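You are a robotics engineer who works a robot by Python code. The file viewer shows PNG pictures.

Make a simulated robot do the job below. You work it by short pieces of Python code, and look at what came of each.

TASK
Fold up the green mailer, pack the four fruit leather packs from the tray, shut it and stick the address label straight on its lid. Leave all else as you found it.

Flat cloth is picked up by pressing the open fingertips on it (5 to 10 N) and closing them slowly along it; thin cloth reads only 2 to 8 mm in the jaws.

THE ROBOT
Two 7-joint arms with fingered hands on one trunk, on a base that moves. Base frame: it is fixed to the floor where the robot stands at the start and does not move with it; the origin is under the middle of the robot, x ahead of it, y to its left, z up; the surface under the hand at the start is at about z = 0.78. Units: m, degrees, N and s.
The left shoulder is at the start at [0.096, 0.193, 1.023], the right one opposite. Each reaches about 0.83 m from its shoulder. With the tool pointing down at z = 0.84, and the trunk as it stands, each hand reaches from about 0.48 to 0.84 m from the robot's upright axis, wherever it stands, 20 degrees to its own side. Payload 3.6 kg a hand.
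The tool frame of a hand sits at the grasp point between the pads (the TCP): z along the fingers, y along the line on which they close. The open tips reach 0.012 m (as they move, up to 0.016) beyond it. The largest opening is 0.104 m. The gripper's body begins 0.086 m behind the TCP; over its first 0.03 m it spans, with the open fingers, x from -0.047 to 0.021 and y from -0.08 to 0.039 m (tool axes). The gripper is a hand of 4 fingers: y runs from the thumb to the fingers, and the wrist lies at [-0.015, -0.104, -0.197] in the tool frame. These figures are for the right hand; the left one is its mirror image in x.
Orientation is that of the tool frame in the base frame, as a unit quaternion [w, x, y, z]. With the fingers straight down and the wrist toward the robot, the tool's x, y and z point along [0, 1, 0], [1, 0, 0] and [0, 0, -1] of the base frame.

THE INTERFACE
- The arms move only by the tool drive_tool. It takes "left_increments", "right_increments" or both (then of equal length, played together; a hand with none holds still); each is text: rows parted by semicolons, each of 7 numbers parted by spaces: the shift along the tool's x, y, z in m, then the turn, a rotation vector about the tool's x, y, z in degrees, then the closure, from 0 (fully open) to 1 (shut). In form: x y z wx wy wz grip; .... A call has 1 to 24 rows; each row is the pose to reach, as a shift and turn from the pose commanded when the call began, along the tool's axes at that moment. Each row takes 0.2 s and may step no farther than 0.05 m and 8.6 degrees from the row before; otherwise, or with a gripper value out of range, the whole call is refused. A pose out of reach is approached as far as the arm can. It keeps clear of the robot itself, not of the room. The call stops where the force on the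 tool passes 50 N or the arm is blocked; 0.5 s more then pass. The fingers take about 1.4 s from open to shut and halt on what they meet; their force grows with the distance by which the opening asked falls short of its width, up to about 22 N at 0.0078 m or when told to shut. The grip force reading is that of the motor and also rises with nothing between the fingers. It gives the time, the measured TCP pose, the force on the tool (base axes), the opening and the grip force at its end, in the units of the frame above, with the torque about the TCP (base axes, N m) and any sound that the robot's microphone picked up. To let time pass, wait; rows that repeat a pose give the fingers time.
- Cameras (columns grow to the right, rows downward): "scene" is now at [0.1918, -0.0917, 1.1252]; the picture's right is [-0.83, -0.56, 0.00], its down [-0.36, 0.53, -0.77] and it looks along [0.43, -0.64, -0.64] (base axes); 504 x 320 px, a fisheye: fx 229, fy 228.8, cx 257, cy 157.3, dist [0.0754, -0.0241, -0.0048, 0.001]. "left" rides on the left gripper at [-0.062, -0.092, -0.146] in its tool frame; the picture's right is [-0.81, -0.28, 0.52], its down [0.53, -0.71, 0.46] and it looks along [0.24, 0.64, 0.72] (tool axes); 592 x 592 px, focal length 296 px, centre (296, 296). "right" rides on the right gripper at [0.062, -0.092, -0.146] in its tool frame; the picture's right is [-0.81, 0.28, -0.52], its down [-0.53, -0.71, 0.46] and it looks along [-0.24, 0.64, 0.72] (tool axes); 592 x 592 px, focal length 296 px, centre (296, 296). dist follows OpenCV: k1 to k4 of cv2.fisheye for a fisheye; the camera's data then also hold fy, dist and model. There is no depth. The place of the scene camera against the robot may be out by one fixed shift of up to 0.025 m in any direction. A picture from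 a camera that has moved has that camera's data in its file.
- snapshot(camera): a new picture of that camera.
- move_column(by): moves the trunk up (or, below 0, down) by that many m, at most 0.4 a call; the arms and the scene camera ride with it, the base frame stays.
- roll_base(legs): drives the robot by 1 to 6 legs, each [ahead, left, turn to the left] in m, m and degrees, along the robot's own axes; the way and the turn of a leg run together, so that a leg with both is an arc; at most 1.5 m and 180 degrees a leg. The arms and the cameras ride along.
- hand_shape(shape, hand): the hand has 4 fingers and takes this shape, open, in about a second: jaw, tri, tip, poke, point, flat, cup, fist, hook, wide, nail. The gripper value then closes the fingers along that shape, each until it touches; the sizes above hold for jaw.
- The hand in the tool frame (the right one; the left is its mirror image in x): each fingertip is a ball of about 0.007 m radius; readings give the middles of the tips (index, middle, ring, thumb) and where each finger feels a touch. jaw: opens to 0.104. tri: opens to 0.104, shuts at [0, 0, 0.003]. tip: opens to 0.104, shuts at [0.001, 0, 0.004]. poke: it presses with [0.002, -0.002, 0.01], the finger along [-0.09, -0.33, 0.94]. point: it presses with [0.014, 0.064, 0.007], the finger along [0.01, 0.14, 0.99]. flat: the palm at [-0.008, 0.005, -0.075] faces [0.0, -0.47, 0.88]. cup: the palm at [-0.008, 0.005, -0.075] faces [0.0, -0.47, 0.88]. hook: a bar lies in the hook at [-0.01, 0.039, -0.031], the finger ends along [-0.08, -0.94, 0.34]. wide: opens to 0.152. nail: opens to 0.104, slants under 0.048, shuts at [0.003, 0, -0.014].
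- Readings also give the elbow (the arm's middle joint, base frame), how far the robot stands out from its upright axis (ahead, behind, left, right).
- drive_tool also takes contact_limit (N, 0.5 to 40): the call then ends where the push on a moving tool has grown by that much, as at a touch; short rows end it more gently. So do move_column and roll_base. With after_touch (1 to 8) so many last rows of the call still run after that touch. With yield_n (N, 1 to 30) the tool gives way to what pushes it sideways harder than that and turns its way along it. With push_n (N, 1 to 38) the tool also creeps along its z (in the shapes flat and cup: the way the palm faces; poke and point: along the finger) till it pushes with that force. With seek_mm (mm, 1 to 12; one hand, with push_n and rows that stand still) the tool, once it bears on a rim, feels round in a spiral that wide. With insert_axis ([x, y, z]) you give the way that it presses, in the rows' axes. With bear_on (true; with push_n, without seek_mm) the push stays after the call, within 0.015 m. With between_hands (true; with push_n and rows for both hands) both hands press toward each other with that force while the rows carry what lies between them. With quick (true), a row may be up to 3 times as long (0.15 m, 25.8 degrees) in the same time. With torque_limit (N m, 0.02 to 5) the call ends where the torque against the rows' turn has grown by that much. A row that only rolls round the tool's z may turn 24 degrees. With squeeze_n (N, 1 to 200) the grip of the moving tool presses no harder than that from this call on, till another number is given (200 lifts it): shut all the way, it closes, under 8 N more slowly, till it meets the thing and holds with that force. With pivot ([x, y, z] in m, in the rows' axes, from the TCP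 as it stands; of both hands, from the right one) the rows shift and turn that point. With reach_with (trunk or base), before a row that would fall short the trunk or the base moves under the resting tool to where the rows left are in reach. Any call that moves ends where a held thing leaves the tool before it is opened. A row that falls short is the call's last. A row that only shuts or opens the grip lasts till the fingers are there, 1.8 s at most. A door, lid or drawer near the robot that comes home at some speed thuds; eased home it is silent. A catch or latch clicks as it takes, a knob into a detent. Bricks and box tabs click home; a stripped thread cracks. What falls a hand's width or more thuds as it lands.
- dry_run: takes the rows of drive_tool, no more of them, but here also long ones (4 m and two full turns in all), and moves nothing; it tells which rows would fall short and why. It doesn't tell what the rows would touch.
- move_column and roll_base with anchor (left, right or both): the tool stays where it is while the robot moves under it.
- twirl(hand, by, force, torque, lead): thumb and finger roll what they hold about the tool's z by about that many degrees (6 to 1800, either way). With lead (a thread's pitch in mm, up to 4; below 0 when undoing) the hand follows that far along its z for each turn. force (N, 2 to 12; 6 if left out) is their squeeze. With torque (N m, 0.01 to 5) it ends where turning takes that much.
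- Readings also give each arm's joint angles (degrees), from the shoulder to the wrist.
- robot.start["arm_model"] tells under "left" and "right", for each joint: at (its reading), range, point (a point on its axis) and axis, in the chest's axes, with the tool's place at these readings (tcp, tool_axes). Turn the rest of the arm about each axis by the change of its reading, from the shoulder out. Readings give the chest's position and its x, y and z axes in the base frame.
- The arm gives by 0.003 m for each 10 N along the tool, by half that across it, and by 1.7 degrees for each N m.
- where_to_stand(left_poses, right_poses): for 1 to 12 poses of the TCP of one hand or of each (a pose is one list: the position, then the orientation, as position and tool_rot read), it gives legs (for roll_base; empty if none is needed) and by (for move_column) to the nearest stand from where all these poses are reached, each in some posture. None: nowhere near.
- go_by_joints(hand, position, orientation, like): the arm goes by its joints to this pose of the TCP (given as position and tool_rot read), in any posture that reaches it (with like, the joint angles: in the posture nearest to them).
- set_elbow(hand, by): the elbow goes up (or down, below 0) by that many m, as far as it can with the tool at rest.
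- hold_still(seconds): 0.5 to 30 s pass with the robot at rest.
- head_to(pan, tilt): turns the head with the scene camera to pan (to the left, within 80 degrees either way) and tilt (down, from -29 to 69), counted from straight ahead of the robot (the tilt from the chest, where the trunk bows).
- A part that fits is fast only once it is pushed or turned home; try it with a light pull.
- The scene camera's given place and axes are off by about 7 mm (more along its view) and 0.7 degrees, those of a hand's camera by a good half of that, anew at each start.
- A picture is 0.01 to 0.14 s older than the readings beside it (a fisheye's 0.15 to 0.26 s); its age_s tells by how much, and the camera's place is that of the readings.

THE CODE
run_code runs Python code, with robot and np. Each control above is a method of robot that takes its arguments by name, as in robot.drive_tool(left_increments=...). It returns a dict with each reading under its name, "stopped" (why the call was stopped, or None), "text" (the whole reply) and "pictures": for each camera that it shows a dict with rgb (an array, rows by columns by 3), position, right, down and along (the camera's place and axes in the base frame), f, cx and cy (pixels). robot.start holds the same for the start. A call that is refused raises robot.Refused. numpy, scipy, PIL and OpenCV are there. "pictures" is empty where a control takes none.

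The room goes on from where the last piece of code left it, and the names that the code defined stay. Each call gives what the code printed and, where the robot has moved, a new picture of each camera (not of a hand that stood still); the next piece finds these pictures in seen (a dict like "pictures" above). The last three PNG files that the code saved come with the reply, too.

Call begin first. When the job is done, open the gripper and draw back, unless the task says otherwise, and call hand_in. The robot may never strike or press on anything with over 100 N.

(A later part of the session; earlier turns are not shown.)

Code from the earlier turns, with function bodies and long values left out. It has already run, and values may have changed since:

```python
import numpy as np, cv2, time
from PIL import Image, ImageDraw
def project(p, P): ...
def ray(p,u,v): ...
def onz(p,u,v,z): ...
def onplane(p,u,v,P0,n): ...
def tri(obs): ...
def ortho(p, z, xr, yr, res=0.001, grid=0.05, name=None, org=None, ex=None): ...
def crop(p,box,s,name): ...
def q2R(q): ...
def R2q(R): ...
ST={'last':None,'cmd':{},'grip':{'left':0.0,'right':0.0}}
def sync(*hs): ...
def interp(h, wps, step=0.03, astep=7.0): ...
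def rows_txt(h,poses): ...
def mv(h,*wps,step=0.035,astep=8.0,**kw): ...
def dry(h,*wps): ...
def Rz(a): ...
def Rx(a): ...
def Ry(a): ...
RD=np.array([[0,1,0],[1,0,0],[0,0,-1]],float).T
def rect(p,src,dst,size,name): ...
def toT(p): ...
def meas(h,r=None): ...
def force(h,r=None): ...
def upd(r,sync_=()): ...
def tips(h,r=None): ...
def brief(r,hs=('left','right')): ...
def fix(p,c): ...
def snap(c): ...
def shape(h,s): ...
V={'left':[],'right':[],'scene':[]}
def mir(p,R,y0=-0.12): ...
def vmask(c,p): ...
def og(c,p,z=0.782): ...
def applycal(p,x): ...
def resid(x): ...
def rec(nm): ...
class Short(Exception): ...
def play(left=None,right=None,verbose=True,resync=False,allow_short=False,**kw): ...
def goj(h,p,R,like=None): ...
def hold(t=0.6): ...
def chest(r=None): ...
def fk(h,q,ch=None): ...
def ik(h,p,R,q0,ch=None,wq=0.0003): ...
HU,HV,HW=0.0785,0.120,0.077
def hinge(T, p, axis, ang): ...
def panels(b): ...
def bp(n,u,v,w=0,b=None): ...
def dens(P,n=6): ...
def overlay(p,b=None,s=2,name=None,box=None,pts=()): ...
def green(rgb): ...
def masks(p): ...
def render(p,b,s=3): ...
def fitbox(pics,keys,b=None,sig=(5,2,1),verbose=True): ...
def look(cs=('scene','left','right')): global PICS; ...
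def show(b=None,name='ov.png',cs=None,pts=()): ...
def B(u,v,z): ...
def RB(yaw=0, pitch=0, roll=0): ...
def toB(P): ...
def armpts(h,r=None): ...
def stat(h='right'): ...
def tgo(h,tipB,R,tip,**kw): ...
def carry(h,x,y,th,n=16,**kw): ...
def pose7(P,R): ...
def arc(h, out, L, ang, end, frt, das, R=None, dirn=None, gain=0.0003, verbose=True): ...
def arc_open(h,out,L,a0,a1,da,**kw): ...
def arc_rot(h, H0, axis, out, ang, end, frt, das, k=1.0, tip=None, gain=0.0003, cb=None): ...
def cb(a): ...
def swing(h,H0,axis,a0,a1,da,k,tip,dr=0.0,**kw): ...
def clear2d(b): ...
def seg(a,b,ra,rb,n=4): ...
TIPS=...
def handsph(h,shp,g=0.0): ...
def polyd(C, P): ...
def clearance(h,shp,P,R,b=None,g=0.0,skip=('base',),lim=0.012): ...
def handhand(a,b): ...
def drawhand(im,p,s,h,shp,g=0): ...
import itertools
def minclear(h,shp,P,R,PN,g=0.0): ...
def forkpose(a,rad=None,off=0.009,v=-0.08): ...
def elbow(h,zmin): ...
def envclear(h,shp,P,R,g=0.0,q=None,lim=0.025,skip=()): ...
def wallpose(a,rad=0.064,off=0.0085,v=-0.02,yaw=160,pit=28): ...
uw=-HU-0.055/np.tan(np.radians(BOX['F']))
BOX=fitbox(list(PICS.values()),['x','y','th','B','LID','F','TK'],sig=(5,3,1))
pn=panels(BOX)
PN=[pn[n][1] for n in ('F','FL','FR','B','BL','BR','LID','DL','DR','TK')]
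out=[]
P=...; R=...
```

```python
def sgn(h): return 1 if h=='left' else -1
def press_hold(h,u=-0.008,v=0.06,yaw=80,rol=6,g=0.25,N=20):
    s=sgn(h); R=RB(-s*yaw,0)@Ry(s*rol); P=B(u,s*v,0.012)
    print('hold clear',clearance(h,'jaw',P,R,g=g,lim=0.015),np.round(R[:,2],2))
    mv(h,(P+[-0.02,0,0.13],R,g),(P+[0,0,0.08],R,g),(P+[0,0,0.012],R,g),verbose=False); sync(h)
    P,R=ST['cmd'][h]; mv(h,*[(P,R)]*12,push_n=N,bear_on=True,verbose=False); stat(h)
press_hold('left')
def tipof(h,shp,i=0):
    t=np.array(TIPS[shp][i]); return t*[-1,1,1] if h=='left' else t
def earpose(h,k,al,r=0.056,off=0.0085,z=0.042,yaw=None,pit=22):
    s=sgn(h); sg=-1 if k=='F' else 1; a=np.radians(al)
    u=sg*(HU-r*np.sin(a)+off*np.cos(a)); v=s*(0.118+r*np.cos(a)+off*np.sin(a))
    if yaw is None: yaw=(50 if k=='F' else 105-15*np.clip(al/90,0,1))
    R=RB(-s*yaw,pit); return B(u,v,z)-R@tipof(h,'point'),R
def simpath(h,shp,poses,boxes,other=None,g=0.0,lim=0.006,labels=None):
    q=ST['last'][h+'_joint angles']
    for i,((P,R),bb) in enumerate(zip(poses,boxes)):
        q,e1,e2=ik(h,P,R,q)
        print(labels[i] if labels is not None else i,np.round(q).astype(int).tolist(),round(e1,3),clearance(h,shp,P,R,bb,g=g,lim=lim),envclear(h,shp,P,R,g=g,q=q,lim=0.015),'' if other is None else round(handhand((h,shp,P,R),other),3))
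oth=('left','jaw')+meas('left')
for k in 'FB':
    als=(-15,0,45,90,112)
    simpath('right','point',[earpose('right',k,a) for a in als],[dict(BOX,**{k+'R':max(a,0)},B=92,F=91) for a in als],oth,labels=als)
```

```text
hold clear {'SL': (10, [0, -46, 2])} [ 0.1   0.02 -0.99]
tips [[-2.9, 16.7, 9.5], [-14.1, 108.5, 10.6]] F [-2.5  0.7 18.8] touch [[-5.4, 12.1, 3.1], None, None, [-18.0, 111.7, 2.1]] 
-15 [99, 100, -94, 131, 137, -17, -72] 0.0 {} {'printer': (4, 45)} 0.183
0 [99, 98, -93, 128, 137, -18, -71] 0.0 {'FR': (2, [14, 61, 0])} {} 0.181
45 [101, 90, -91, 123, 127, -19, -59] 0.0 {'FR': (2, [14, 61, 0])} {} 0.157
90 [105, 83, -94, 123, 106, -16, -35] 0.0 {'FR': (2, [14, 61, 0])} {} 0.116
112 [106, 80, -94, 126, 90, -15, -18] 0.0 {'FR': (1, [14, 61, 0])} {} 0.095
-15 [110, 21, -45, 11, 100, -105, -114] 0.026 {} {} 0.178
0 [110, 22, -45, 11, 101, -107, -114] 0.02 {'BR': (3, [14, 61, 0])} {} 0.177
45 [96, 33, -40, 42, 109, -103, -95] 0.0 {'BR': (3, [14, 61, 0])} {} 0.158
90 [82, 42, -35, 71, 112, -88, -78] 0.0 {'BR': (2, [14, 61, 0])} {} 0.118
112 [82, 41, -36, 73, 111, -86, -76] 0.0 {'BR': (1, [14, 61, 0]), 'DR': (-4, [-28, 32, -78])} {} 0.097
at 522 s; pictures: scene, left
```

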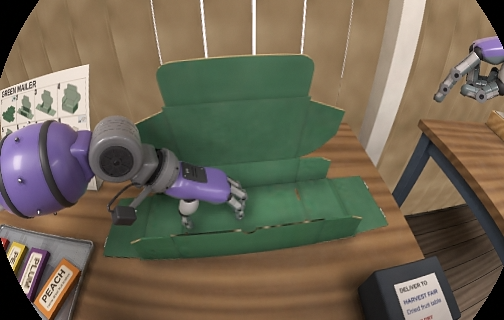

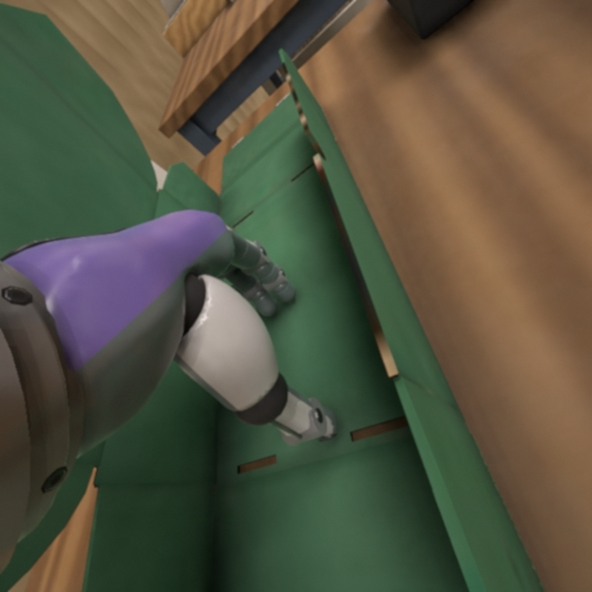

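```python
def earp(h,k,al,**kw):
    if k=='F': return earpose(h,k,al,yaw=62,pit=10,**kw)
    t=np.clip(al/100,0,1); return earpose(h,k,al,yaw=86-16*t,pit=22,r=0.060,**kw)
for k in 'FB':
    als=(-20,0,25,50,90,114)
    simpath('right','point',[earp('right',k,a) for a in als],[dict(BOX,**{k+'R':max(a,0)},B=93,F=91) for a in als],oth,labels=als)
```

```text
-20 [81, 94, -64, 127, 118, -38, -51] 0.0 {} {} 0.184
0 [82, 90, -63, 123, 118, -41, -52] 0.0 {'FR': (2, [12, 59, -24])} {} 0.181
25 [84, 86, -62, 118, 116, -44, -49] 0.0 {'FR': (2, [14, 61, 0])} {} 0.17
50 [86, 80, -62, 115, 112, -46, -45] 0.0 {'FR': (2, [14, 61, 0])} {} 0.153
90 [89, 74, -63, 115, 104, -46, -36] 0.0 {'FR': (2, [14, 61, 0])} {} 0.116
114 [90, 72, -64, 118, 99, -46, -30] 0.0 {'FR': (1, [14, 61, 0])} {} 0.093
-20 [105, 26, -40, 19, 104, -98, -100] 0.0 {} {} 0.182
0 [97, 34, -38, 37, 107, -96, -92] 0.0 {'BR': (4, [14, 61, 0])} {} 0.181
25 [85, 43, -34, 60, 111, -88, -81] 0.0 {'BR': (3, [14, 61, 0])} {} 0.173
50 [76, 49, -31, 76, 112, -79, -73] 0.0 {'BR': (3, [14, 61, 0])} {} 0.157
90 [67, 54, -29, 94, 110, -66, -61] 0.0 {'BR': (1, [14, 61, 0])} {} 0.117
114 [67, 53, -31, 98, 106, -62, -56] 0.0 {'BR': (1, [14, 61, 0])} {} 0.093
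at 522 s; pictures: none, as the robot has not moved
```

```python
sync('right')
P,R=earp('right','F',-18)
mv('right',(P+[0,0,0.12],R),verbose=False); elbow('right',1.0)
mv('right',(P,R),verbose=False); print(envclear('right','point',*meas('right'),q=ST['last']['right_joint angles']))
for als in (np.linspace(-18,50,11)[1:],np.linspace(50,113,10)[1:]):
    play(right=[earp('right','F',a)+(0,) for a in als],verbose=False); stat()
look(); show(dict(BOX,FR=113),name='a.png')
play(right=[earp('right','F',a)+(0,) for a in np.linspace(113,55,9)[1:]],verbose=False); stat()
P,R=ST['cmd']['right']; mv('right',(P+[0,-0.04,0.07],R),verbose=False)
look(); b=fitbox(list(PICS.values()),['x','y','th','FR','F','B'],b=dict(BOX,FR=83),sig=(5,3,1)); show(b)
```

```text
right arm [[0.285, -0.624, 1.083], [0.377, -0.597, 1.094], [0.539, -0.488, 1.111]] [ 86  95 -43 127 124 -56 -38]
{}
tips [[-36.1, -160.1, 43.2], [-57.6, -189.0, 64.7]] F [-0.5 -0.8 -0.2] touch [[-29.5, -155.9, 38.9], None, None, None] 
tips [[-19.4, -101.1, 48.8], [-40.2, -133.1, 64.9]] F [ 1.2 -1.3  1.2] touch [[-20.7, -93.5, 52.1], None, None, None] 
tips [[-34.6, -156.2, 43.0], [-54.3, -185.3, 65.2]] F [0.6 0.4 0.1] touch None 
fit {'x': 0.6955, 'y': -0.1242, 'th': 5.3, 'FR': 75.1, 'F': 90.6, 'B': 95.9} cost 2802.2
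at 534 s; pictures: scene, right, a.png, ov.png
```

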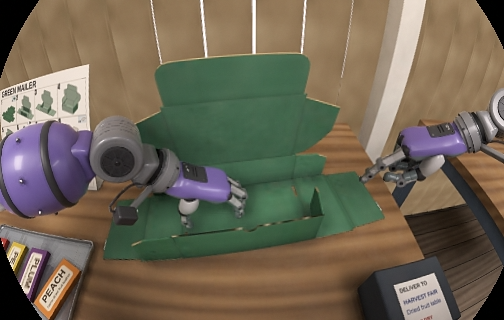

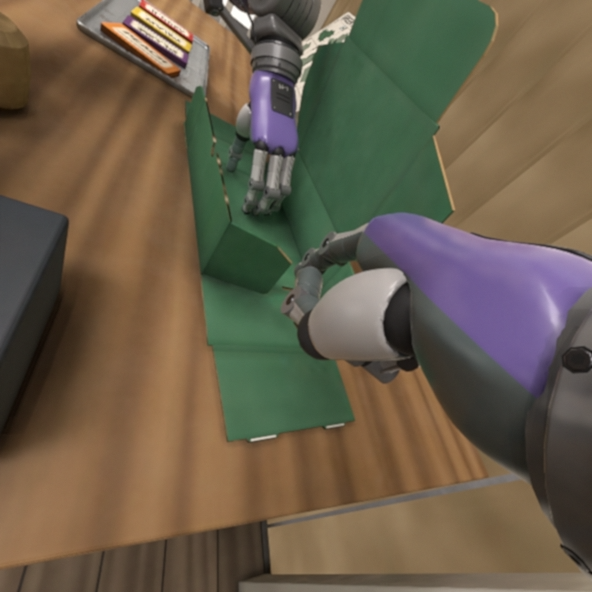

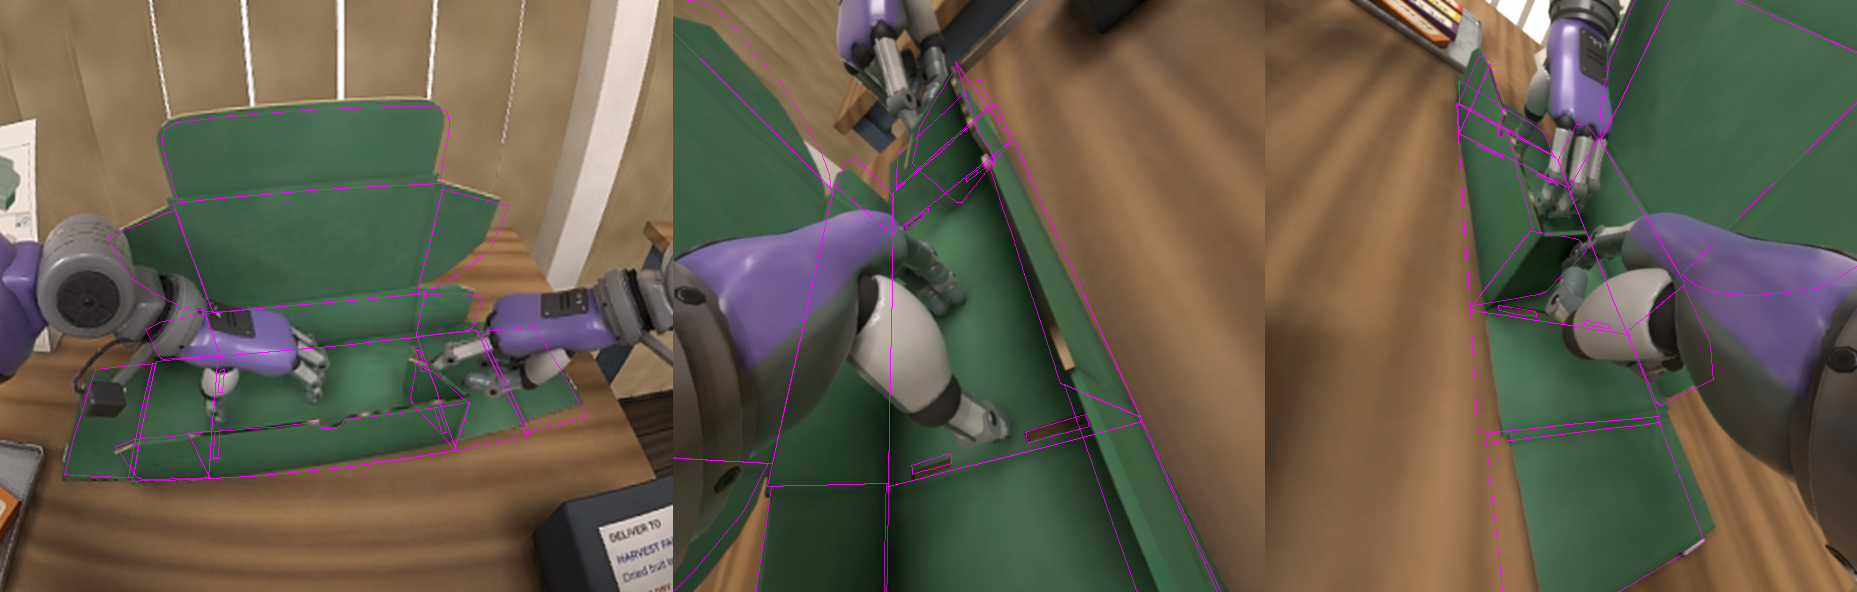

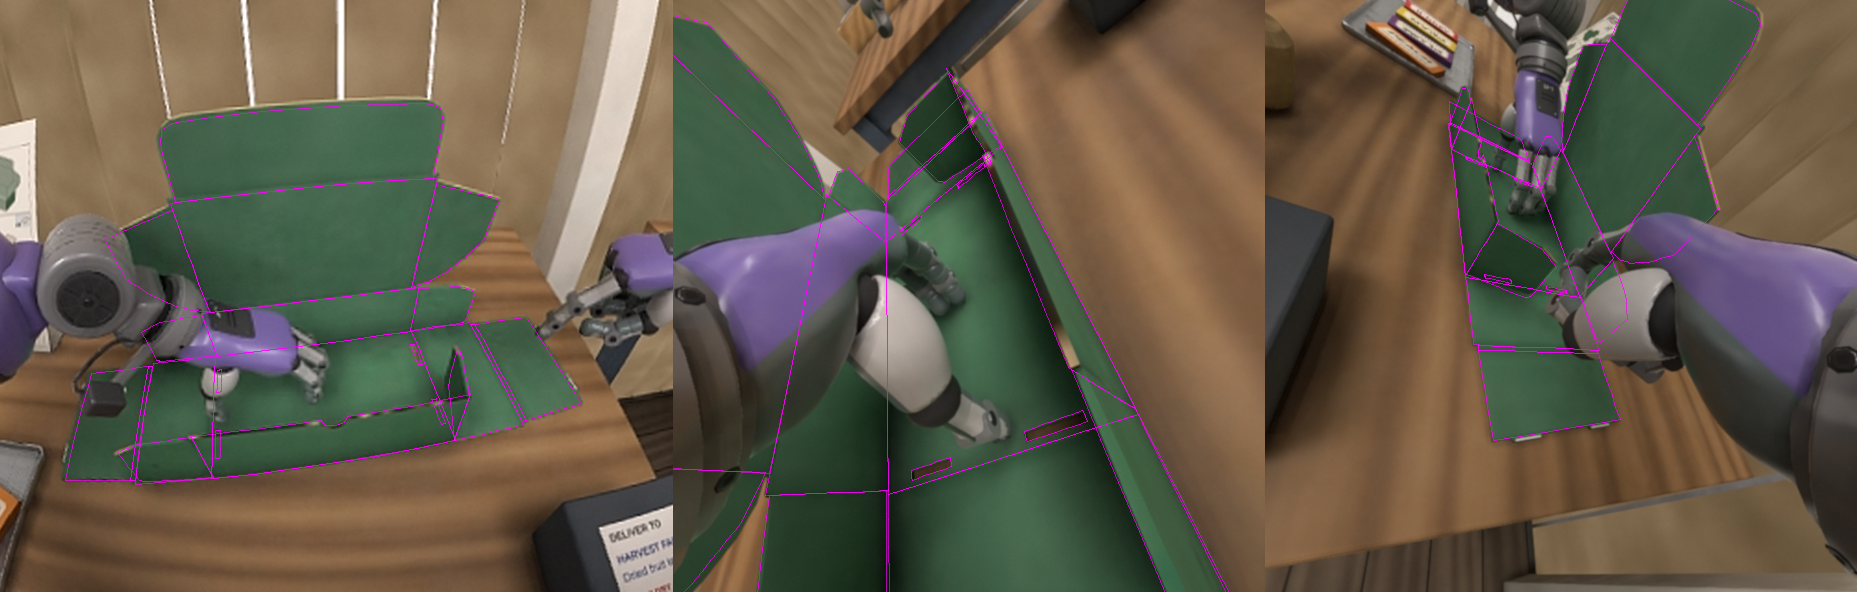

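```python
BOX=b
def earp(h,k,al,**kw):
    if k=='F': return earpose(h,k,al,yaw=62,pit=10,**kw)
    t=np.clip(al/100,0,1); return earpose(h,k,al,yaw=80-12*t,pit=24,r=0.060,**kw)
P,R=earp('right','B',-12)
P0=P+Rz(BOX['th'])@[0.0,-0.04,0]
print(dry('right',(P0+[0,0,0.02],R),(P,R))[:200])
mv('right',(P0+[-0.02,-0.02,0.03],R),(P0,R),(P,R),verbose=False); stat()
for als in (np.linspace(-12,50,11)[1:],np.linspace(50,117,11)[1:]):
    play(right=[earp('right','B',a)+(0,) for a in als],verbose=False); stat()
look(); show(dict(BOX,BR=115),name='a.png')
play(right=[earp('right','B',a)+(0,) for a in np.linspace(117,55,9)[1:]],verbose=False); stat()
P,R=ST['cmd']['right']; mv('right',(P+[-0.02,-0.07,0.03],R),verbose=False)
look(); b=fitbox(list(PICS.values()),['x','y','th','FR','BR','F','B','LID'],b=dict(BOX,BR=80),sig=(5,3,1)); show(b)
```

```text
right hand would fall short: row 1 (row 1: the arm is stretched; short by 0.008 m and 1.0 degrees; another posture of the arm reaches the last pose; with reach_with the robot looks for a place from wh
t=536.2 stopped=None
 right: p=[ 0.8087 -0.404   0.8251] F=[ 0.5 -0.4  0.4] gap=0.0002 gf=0.2 q=[110, 31, -52, 12, 116, -101, -104]
 left_still pressing with: 20
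 left_touch: [[-0.0084, 0.0491, 0.0115], None, None, [-0.0039, -0.0532, 0.01]]
 right hand out of reach, approached as far as the arm can: row 6 (row 6: the arm is stretched; short by 0.016 m and 0.0 degrees)
  right err mm [-11.7 -57.6  27.7] deg 0.4
Traceback (most recent call last):
  File "code77", line 9, in <module>
    mv('right',(P0+[-0.02,-0.02,0.03],R),(P0,R),(P,R),verbose=False); stat()
    ~~^^^^^^^^^^^^^^^^^^^^^^^^^^^^^^^^^^^^^^^^^^^^^^^^^^^^^^^^^^^^^^
Short: fell short
at 536 s; pictures: scene, right
```

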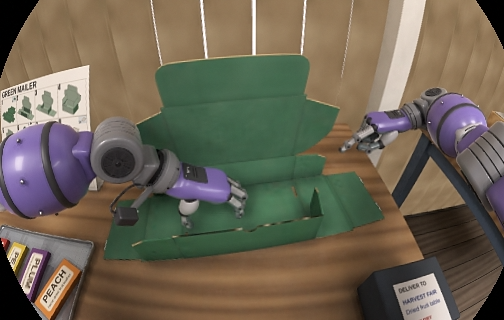

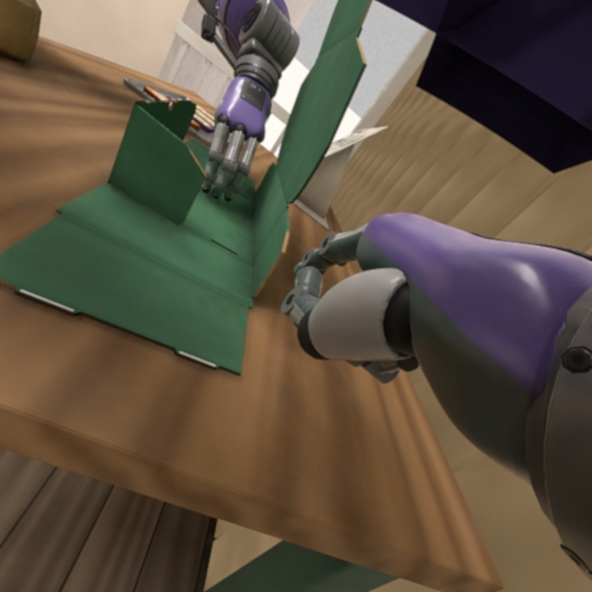

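```python
def earp(h,k,al,**kw):
    if k=='F': return earpose(h,k,al,yaw=62,pit=10,**kw)
    t=np.clip(al/90,0,1); return earpose(h,k,al,yaw=70-4*t,pit=10+14*t,r=0.061,z=0.044,**kw)
als=(-8,0,25,50,90,117)
simpath('right','point',[earp('right','B',a) for a in als],[dict(BOX,BR=max(a,0),B=95 if a<=0 else 91.5) for a in als],oth,labels=als)
P,R=earp('right','B',-6); P0=P+Rz(BOX['th'])@[0.0,-0.025,0.0]
print(dry('right',(P0,R),(P,R))[:200])
```

```text
-8 [98, 45, -53, 62, 109, -76, -68] 0.0 {} {} 0.183
0 [97, 47, -53, 65, 109, -76, -67] 0.0 {'BR': (5, [14, 61, 0])} {} 0.182
25 [90, 53, -51, 75, 113, -71, -66] 0.0 {'BR': (3, [14, 61, 0])} {} 0.173
50 [84, 58, -48, 84, 117, -64, -65] 0.0 {'BR': (2, [14, 61, 0])} {} 0.157
90 [76, 61, -46, 94, 121, -53, -65] 0.0 {'BR': (2, [14, 61, 0])} {} 0.118
117 [77, 58, -49, 97, 117, -50, -60] 0.0 {'FR': (2, [16, 17, -30]), 'BR': (1, [14, 61, 0])} {} 0.089
every row is in reach
right fingertips at the last pose, as now bent (base frame): [[0.632, -0.577, 0.824], [0.603, -0.653, 0.868], [0.614, -0.665, 0.873], [0.607, -0.603, 0.846]]
at 536 s; pictures: scene
```

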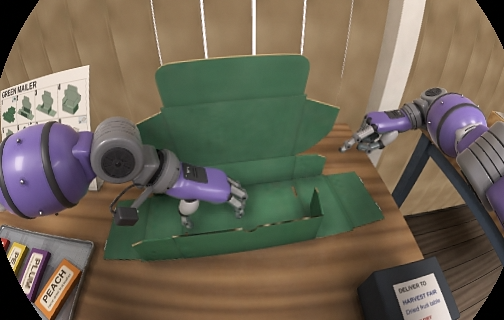

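```python
mv('right',(P0,R),(P,R),step=0.015,verbose=False); stat()
for als in (np.linspace(-6,50,11)[1:],np.linspace(50,117,11)[1:]):
    play(right=[earp('right','B',a)+(0,) for a in als],verbose=False); stat()
look(); show(dict(BOX,BR=115),name='a.png')
play(right=[earp('right','B',a)+(0,) for a in np.linspace(117,55,9)[1:]],verbose=False); stat()
P,R=ST['cmd']['right']; mv('right',(P+[-0.03,-0.07,0.03],R),verbose=False)
look(); b=fitbox(list(PICS.values()),['x','y','th','FR','BR','F','B','LID'],b=dict(BOX,BR=80),sig=(5,3,1)); show(b)
```

```text
tips [[92.4, -176.2, 43.0], [76.8, -207.6, 65.2]] F [-0.6  0.6 -0.4] touch None 
tips [[44.3, -168.5, 45.3], [22.3, -199.1, 62.8]] F [ 6.4 -6.3  1.9] touch [[40.9, -164.4, 43.8], None, None, None] 
tips [[23.6, -101.5, 51.8], [4.5, -137.1, 62.8]] F [  6.9 -12.1   6.8] touch [[21.0, -94.7, 51.2], None, None, None] 
tips [[32.1, -159.4, 42.7], [13.8, -192.7, 59.1]] F [ 1.1  0.5 -0.2] touch None 
fit {'x': 0.6688, 'y': -0.0942, 'th': -6.1, 'FR': 79.2, 'BR': 6.5, 'F': 90.5, 'B': 98.6, 'LID': 1.6} cost 4450.0
at 546 s; pictures: scene, right, left, a.png, ov.png
```

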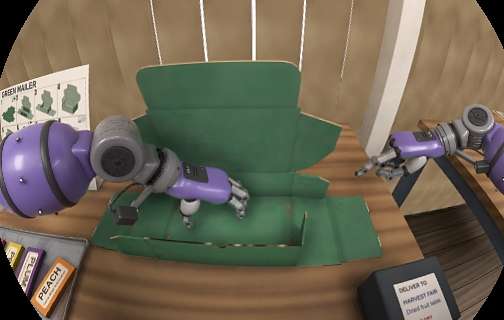

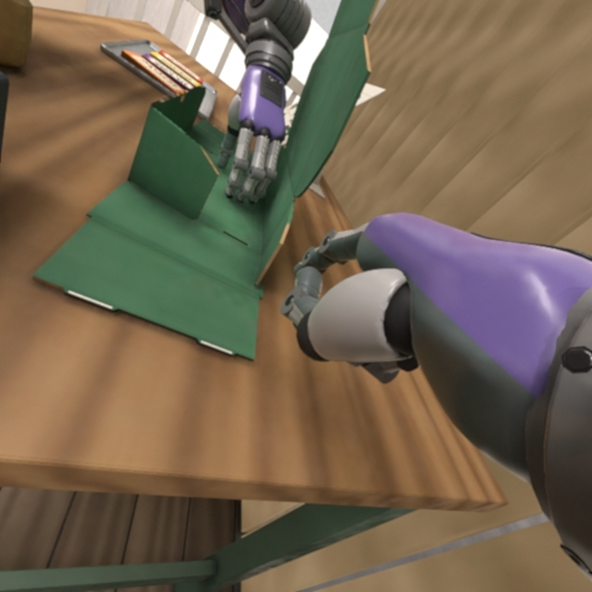

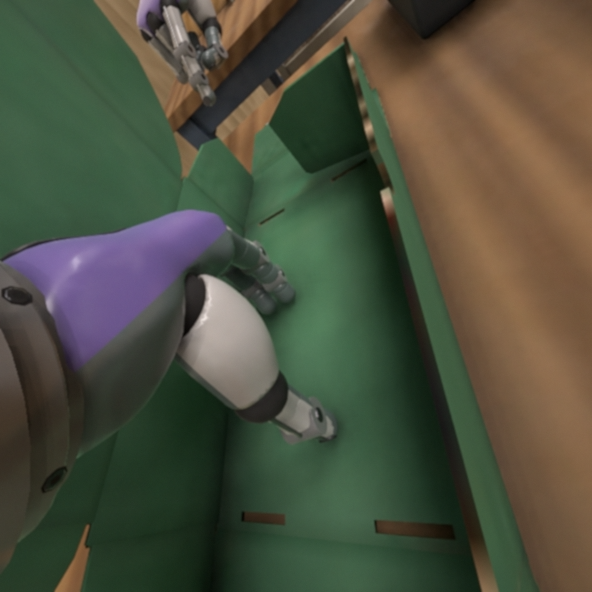

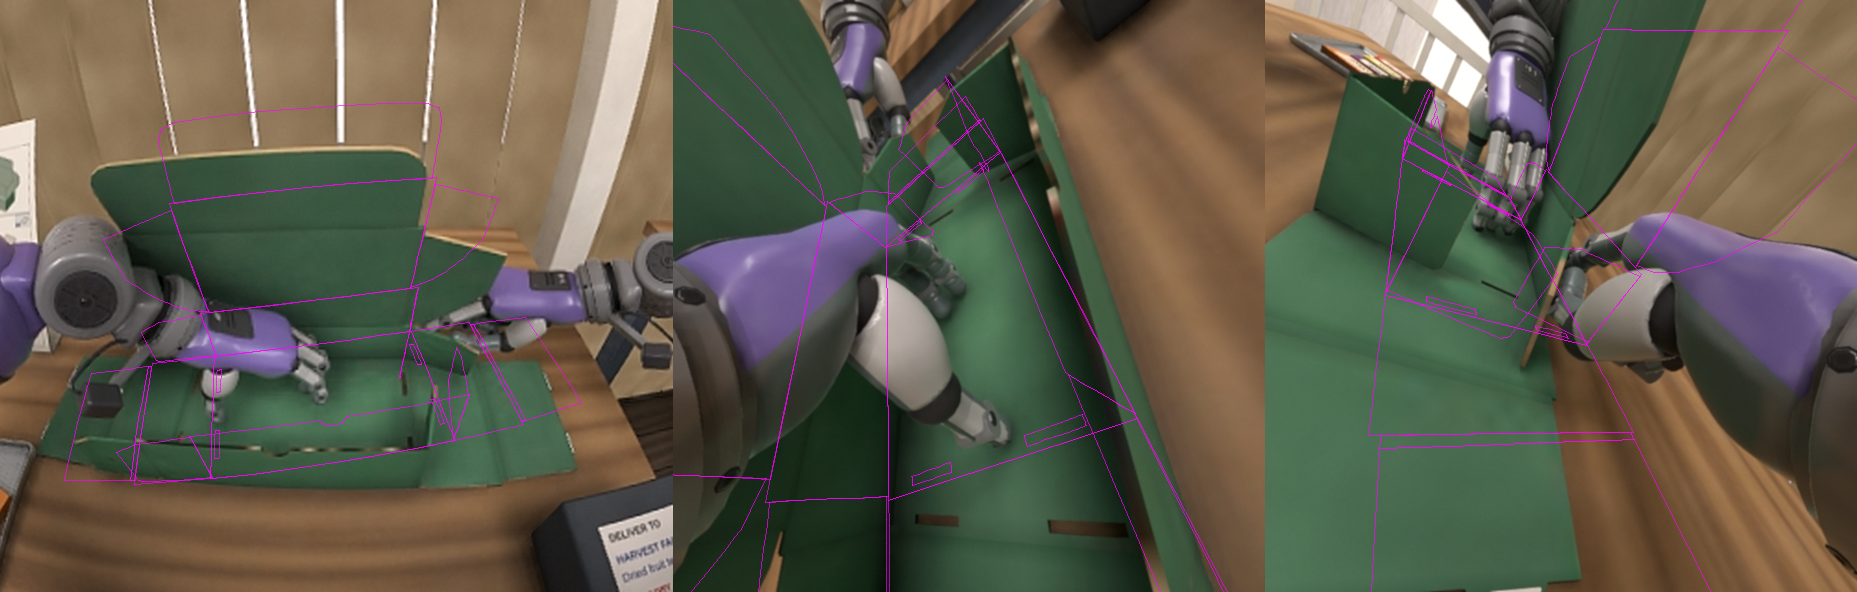

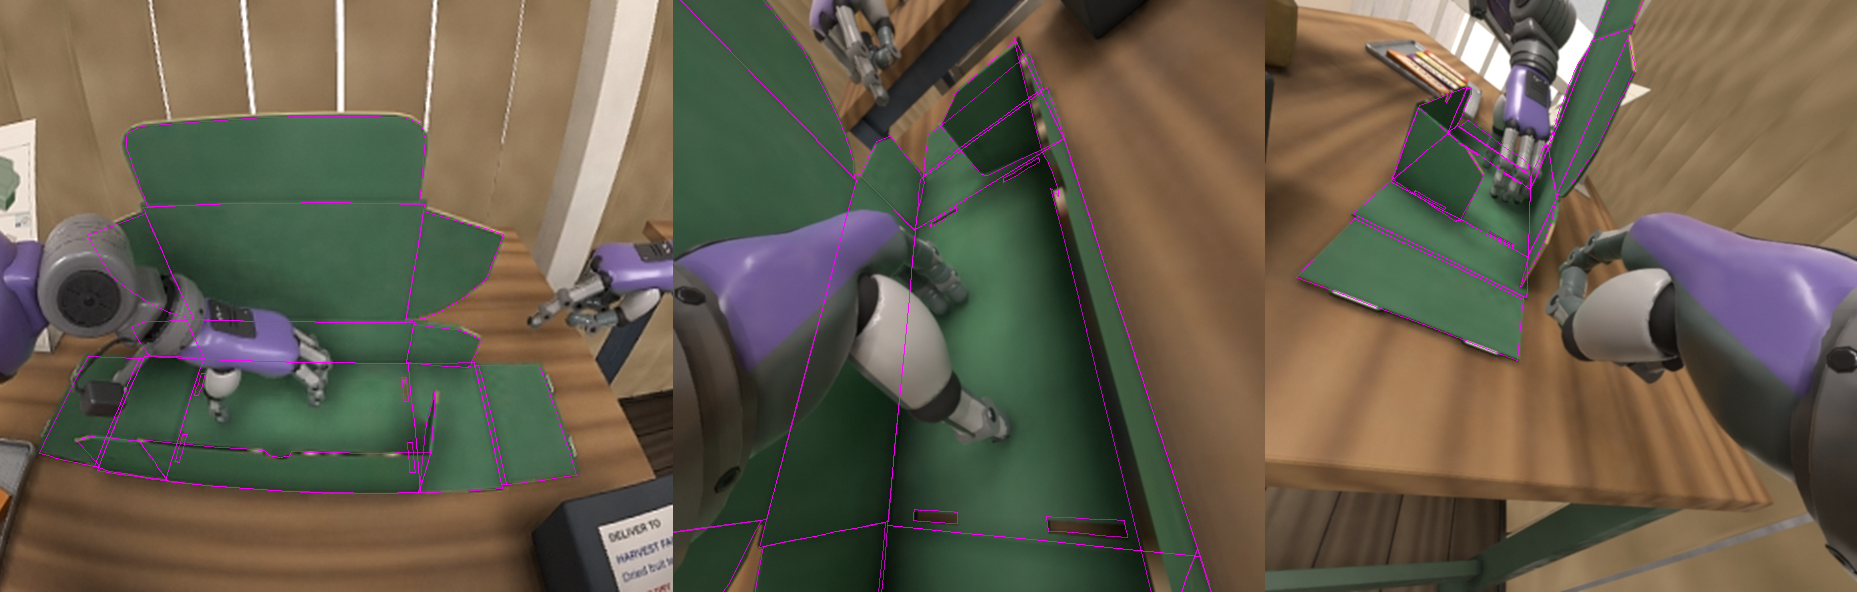

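```python
BOX=b
brief(hold(0.5))
sync('left'); P,R=ST['cmd']['left']
mv('left',(P+[-0.01,0,0.05],R),(P+[-0.05,0.04,0.16],R),([0.60,0.08,0.98],Rz(-45)@RD),verbose=False); sync('left')
look(); BOX=fitbox(list(PICS.values()),['x','y','th','FR','BR','BL','F','B','LID','SL'],sig=(5,3,1)); show()
print('clear',clear2d(BOX))
a=ortho(PICS['left'],0.80,(0.40,0.72),(0.10,0.42),0.0005,grid=0.02)
c=ortho(fix(V['left'][3],'left'),0.80,(0.40,0.72),(0.10,0.42),0.0005,grid=0.02)
d_=ortho(PICS['scene'],0.80,(0.40,0.72),(0.10,0.42),0.0005,grid=0.02)
Image.fromarray(np.hstack([np.array(c),np.array(a),np.array(d_)])).save('a.png')
```

```text
t=546.6 stopped=None
 left: p=[ 0.68   -0.0668  0.7947] F=[-2.6 -0.2 18.6] gap=0.0756 gf=0.1 q=[115, 48, -91, 112, 85, -47, -16]
 right: p=[ 0.708  -0.4091  0.8358] F=[ 0.2 -0.  -0.3] gap=0.0957 gf=0.2 q=[82, 69, -46, 86, 127, -68, -71]
 left_mean force: [-2.56, -0.7, 18.93]
 left_still pressing with: 20
 left_touch: [[-0.0099, 0.0492, 0.0113], None, None, [-0.0031, -0.0528, 0.011]]
 right_mean force: [0.42, -0.08, 0.3]
fit {'x': 0.67, 'y': -0.0951, 'th': -6.2, 'FR': 79.2, 'BR': 8.3, 'BL': 0.4, 'F': 90.2, 'B': 96.0, 'LID': 5.8, 'SL': 1.0} cost 3054.4
clear 0.0
at 549 s; pictures: scene, left, ov.png, a.png
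```

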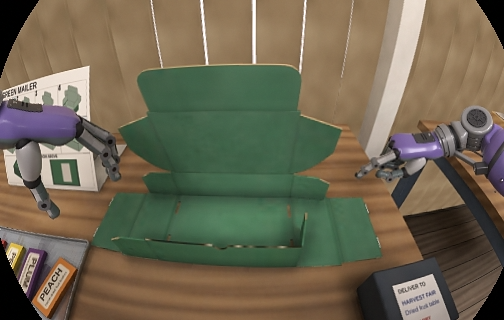

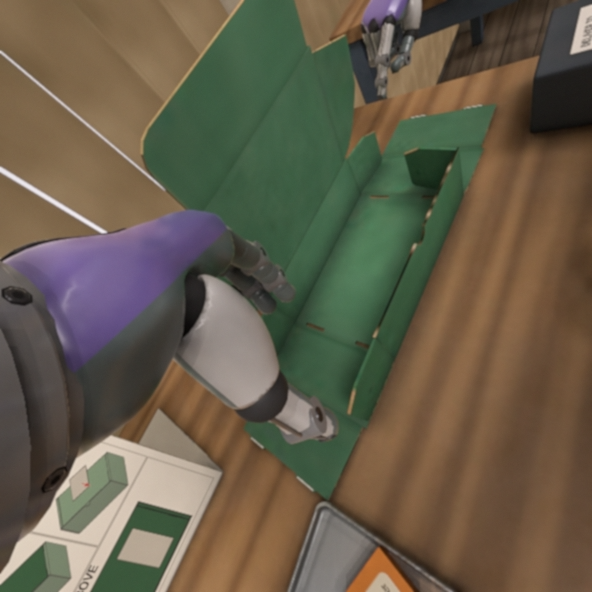

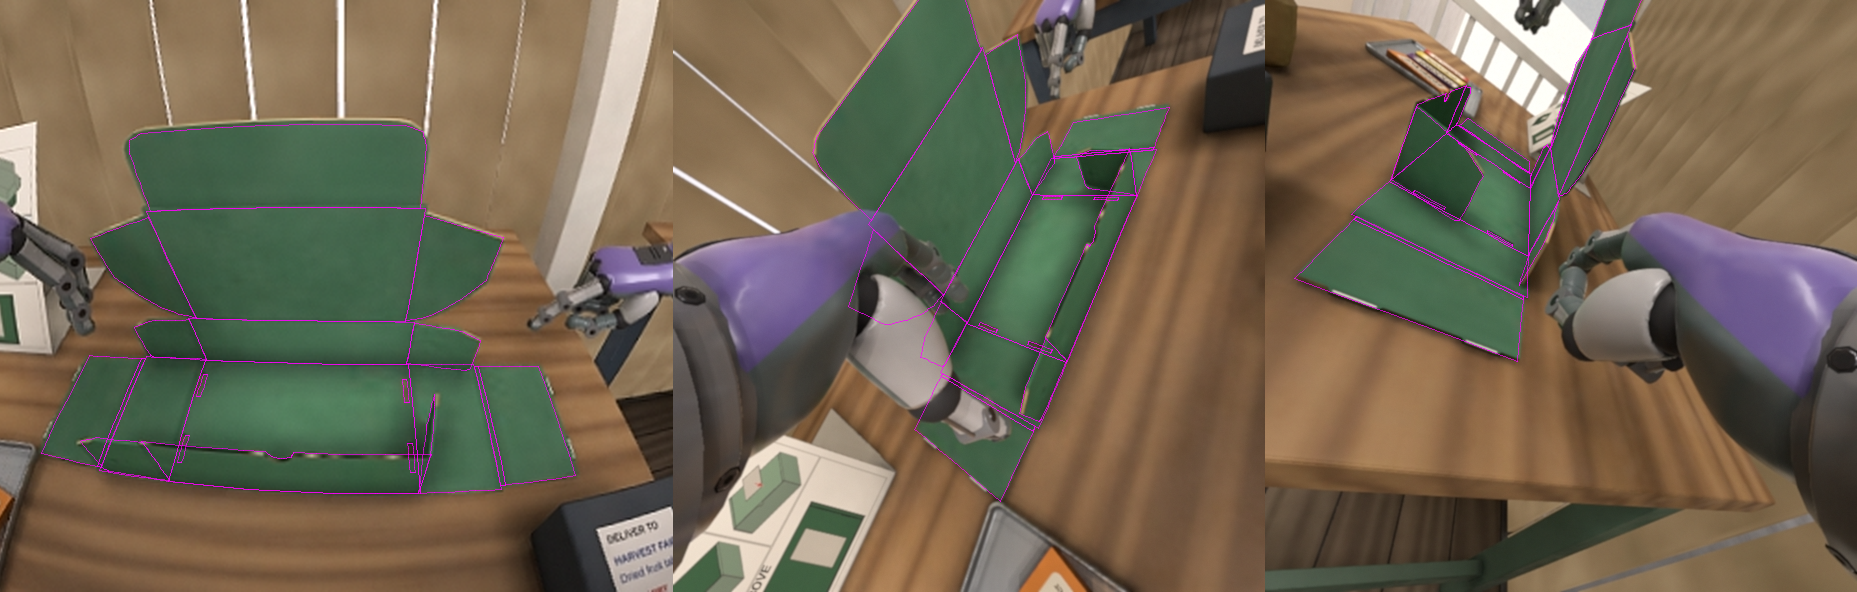

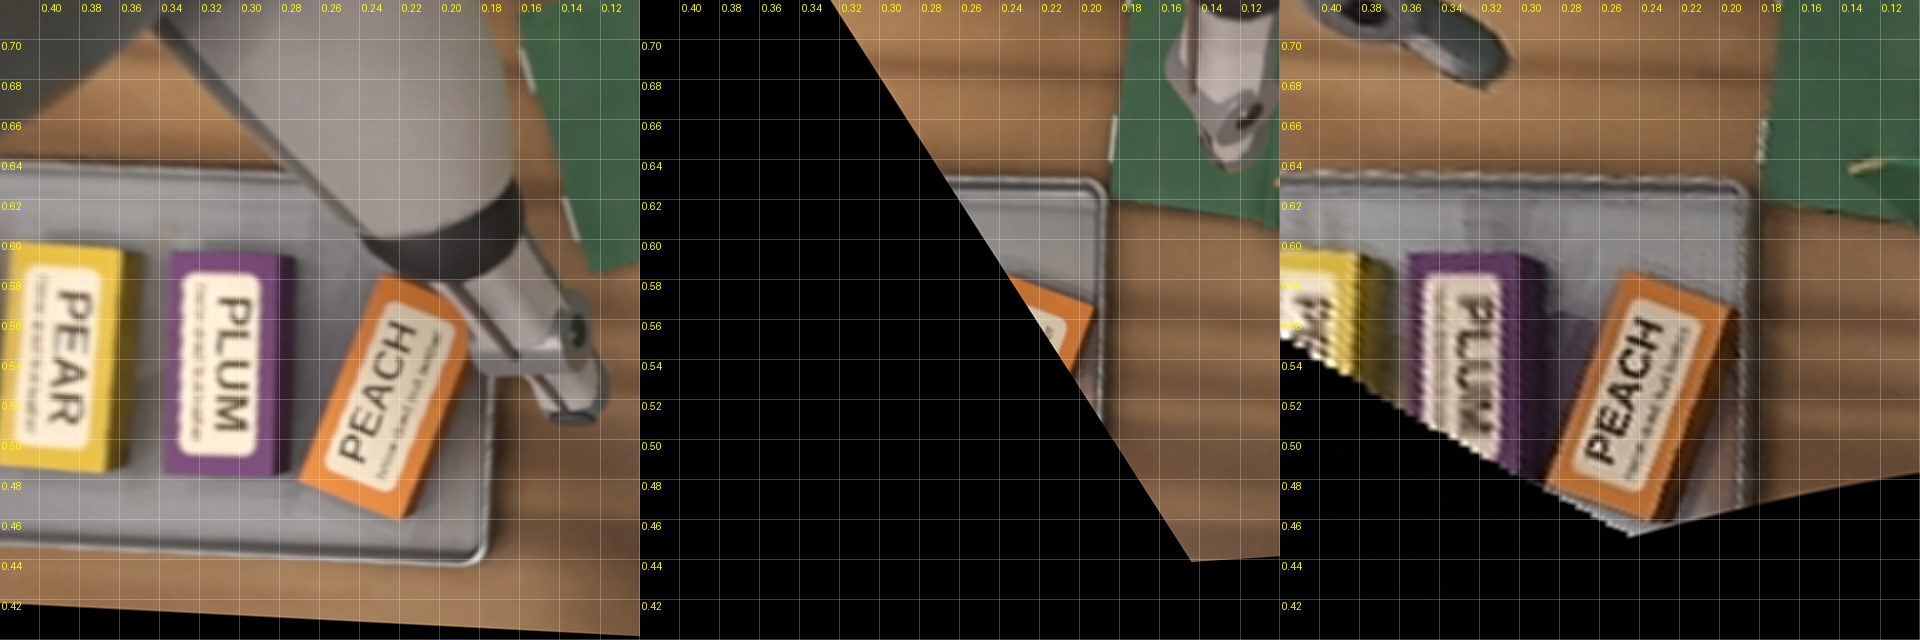

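```python
print(ST['last']['right_fingertips'])
sync('right'); P,R=ST['cmd']['right']
mv('right',(P+[-0.04,-0.03,0.12],R),verbose=False)
shape('right','jaw'); sync('right')
def grab_front(h,v=None):
    v=sgn(h)*0.035 if v is None else v
    uw=-HU-0.055/np.tan(np.radians(BOX['F']))
    mv(h,(B(uw-0.02,v,0.16),RB(0,0),0.55),(B(uw,v,0.11),RB(0,0),0.55),verbose=False); sync(h)
    mv(h,(B(uw,v,0.055),RB(0,0)),verbose=False)
    r=mv(h,(None,None,1.0),squeeze_n=22,verbose=False); hold(0.5); stat(h)
def drop_front(h):
    mv(h,(None,None,0.6),verbose=False,squeeze_n=200)
    mv(h,(ST['cmd'][h][0]+[0,0,0.07],None),verbose=False)
print(dry('left',(B(-0.10,0.035,0.16),RB(0,0)),(B(-HU,0.035,0.055),RB(0,0)))[:160])
grab_front('left')
carry('left',0.68,-0.115,-4,n=5,verbose=False); carry('left',0.695,-0.135,0,n=5,verbose=False)
drop_front('left'); mv('left',([0.60,0.06,0.98],Rz(-45)@RD,0.25),verbose=False)
look(); BOX=fitbox(list(PICS.values()),['x','y','th','FR','BR','F','B','LID'],sig=(6,3,1)); show(); print(clear2d(BOX))
```

```text
[[0.0136, 0.0618, 0.0005], [-0.0093, -0.0075, -0.0569], [-0.0252, -0.0081, -0.0619], [0.0178, 0.0312, -0.0271]]
left hand would fall short: row 1, 2 (row 1: joint 4 at its end (1 is at the shoulder); short by 0.068 m and 19.0 degrees; the last pose is in reach with the tr
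t=552.7 stopped=None
 left: p=[0.5895 0.0111 0.9557] F=[-0.3  0.1 -0.9] gap=0.0606 gf=2.4 q=[134, 64, -78, 144, 80, -79, 58]
 left hand out of reach, approached as far as the arm can: row 3 (row 3: joint 4 at its end (1 is at the shoulder); short by 0.01 m and 3.0 degrees)
  left err mm [-6.4 63.  65.7] deg 18.2
Traceback (most recent call last):
  File "code81", line 16, in <module>
    grab_front('left')
    ~~~~~~~~~~^^^^^^^^
  File "code81", line 9, in grab_front
    mv(h,(B(uw-0.02,v,0.16),RB(0,0),0.55),(B(uw,v,0.11),RB(0,0),0.55),verbose=False); sync(h)
    ~~^^^^^^^^^^^^^^^^^^^^^^^^^^^^^^^^^^^^^^^^^^^^^^^^^^^^^^^^^^^^^^^^^^^^^^^^^^^^^^
Short: fell short
at 553 s; pictures: scene, right, left
```

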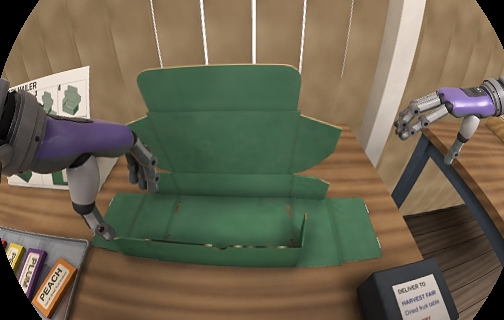

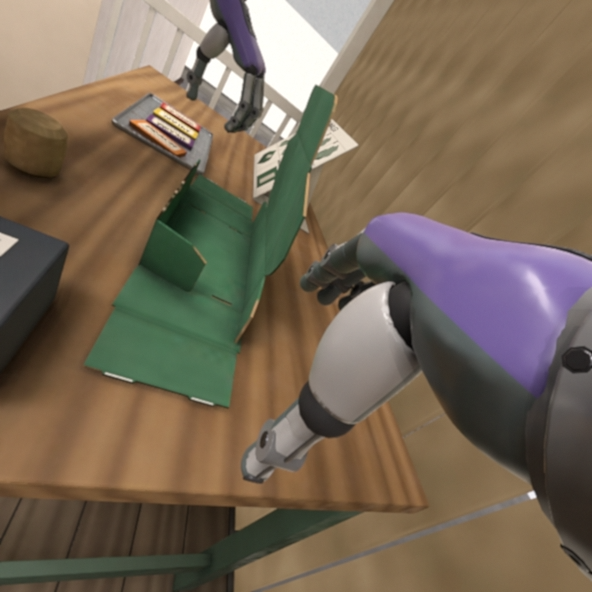

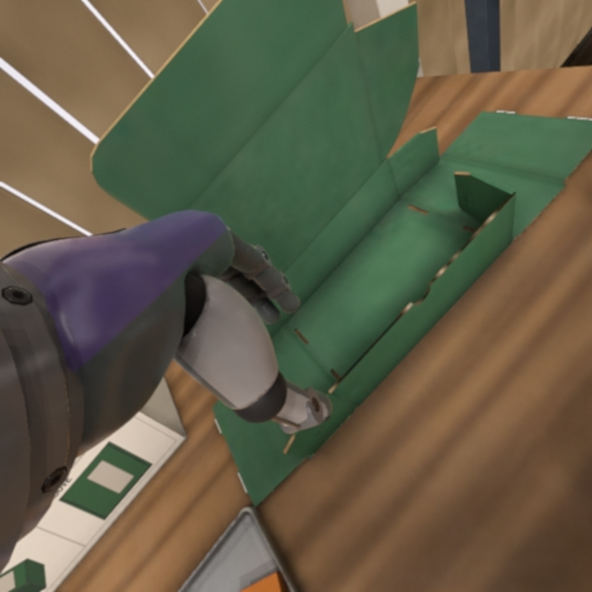

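```python
mv('left',([0.62,0.12,1.0],Rz(-45)@RD,0.25),verbose=False)
t=dry('right',([0.62,-0.30,0.97],Rz(30)@RD),(B(-0.09,0.03,0.15),RB(0,0)),(B(-HU,0.03,0.055),RB(0,0))); print(t[:300])
if t.startswith('every'):
    mv('right',([0.62,-0.30,0.97],Rz(30)@RD,0.55),verbose=False)
    uw=-HU
    mv('right',(B(uw-0.008,0.03,0.15),RB(0,0),0.55),(B(uw,0.03,0.11),RB(0,0),0.55),verbose=False); sync('right')
    mv('right',(B(uw,0.03,0.055),RB(0,0)),verbose=False)
    r=mv('right',(None,None,1.0),squeeze_n=22,verbose=False); hold(0.5); stat('right')
    carry('right',0.68,-0.115,-4,n=5,verbose=False); carry('right',0.695,-0.135,0,n=5,verbose=False)
    drop_front('right'); mv('right',([0.63,-0.36,0.97],Rz(50)@RD,0.25),verbose=False)
    look(); BOX=fitbox(list(PICS.values()),['x','y','th','FR','BR','F','B','LID'],sig=(6,3,1)); show(); print(clear2d(BOX))
```

```text
every row is in reach
right fingertips at the last pose, as now bent (base frame): [[0.582, -0.303, 0.835], [0.573, -0.318, 0.833], [0.567, -0.333, 0.837], [0.474, -0.251, 0.837]]
tips [[-74.3, 32.9, 51.8], [-86.2, 29.6, 53.1]] F [0.2 0.5 0.1] touch [[-77.8, 33.4, 51.1], [-79.5, 19.6, 52.9], [-81.6, 2.2, 55.7], [-80.4, 29.9, 53.7]] 
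fit {'x': 0.6899, 'y': -0.1419, 'th': -5.5, 'FR': 79.2, 'BR': 8.4, 'F': 90.1, 'B': 96.0, 'LID': 5.4} cost 1911.5
0.0409131523283771
at 573 s; pictures: scene, right, left, ov.png
```

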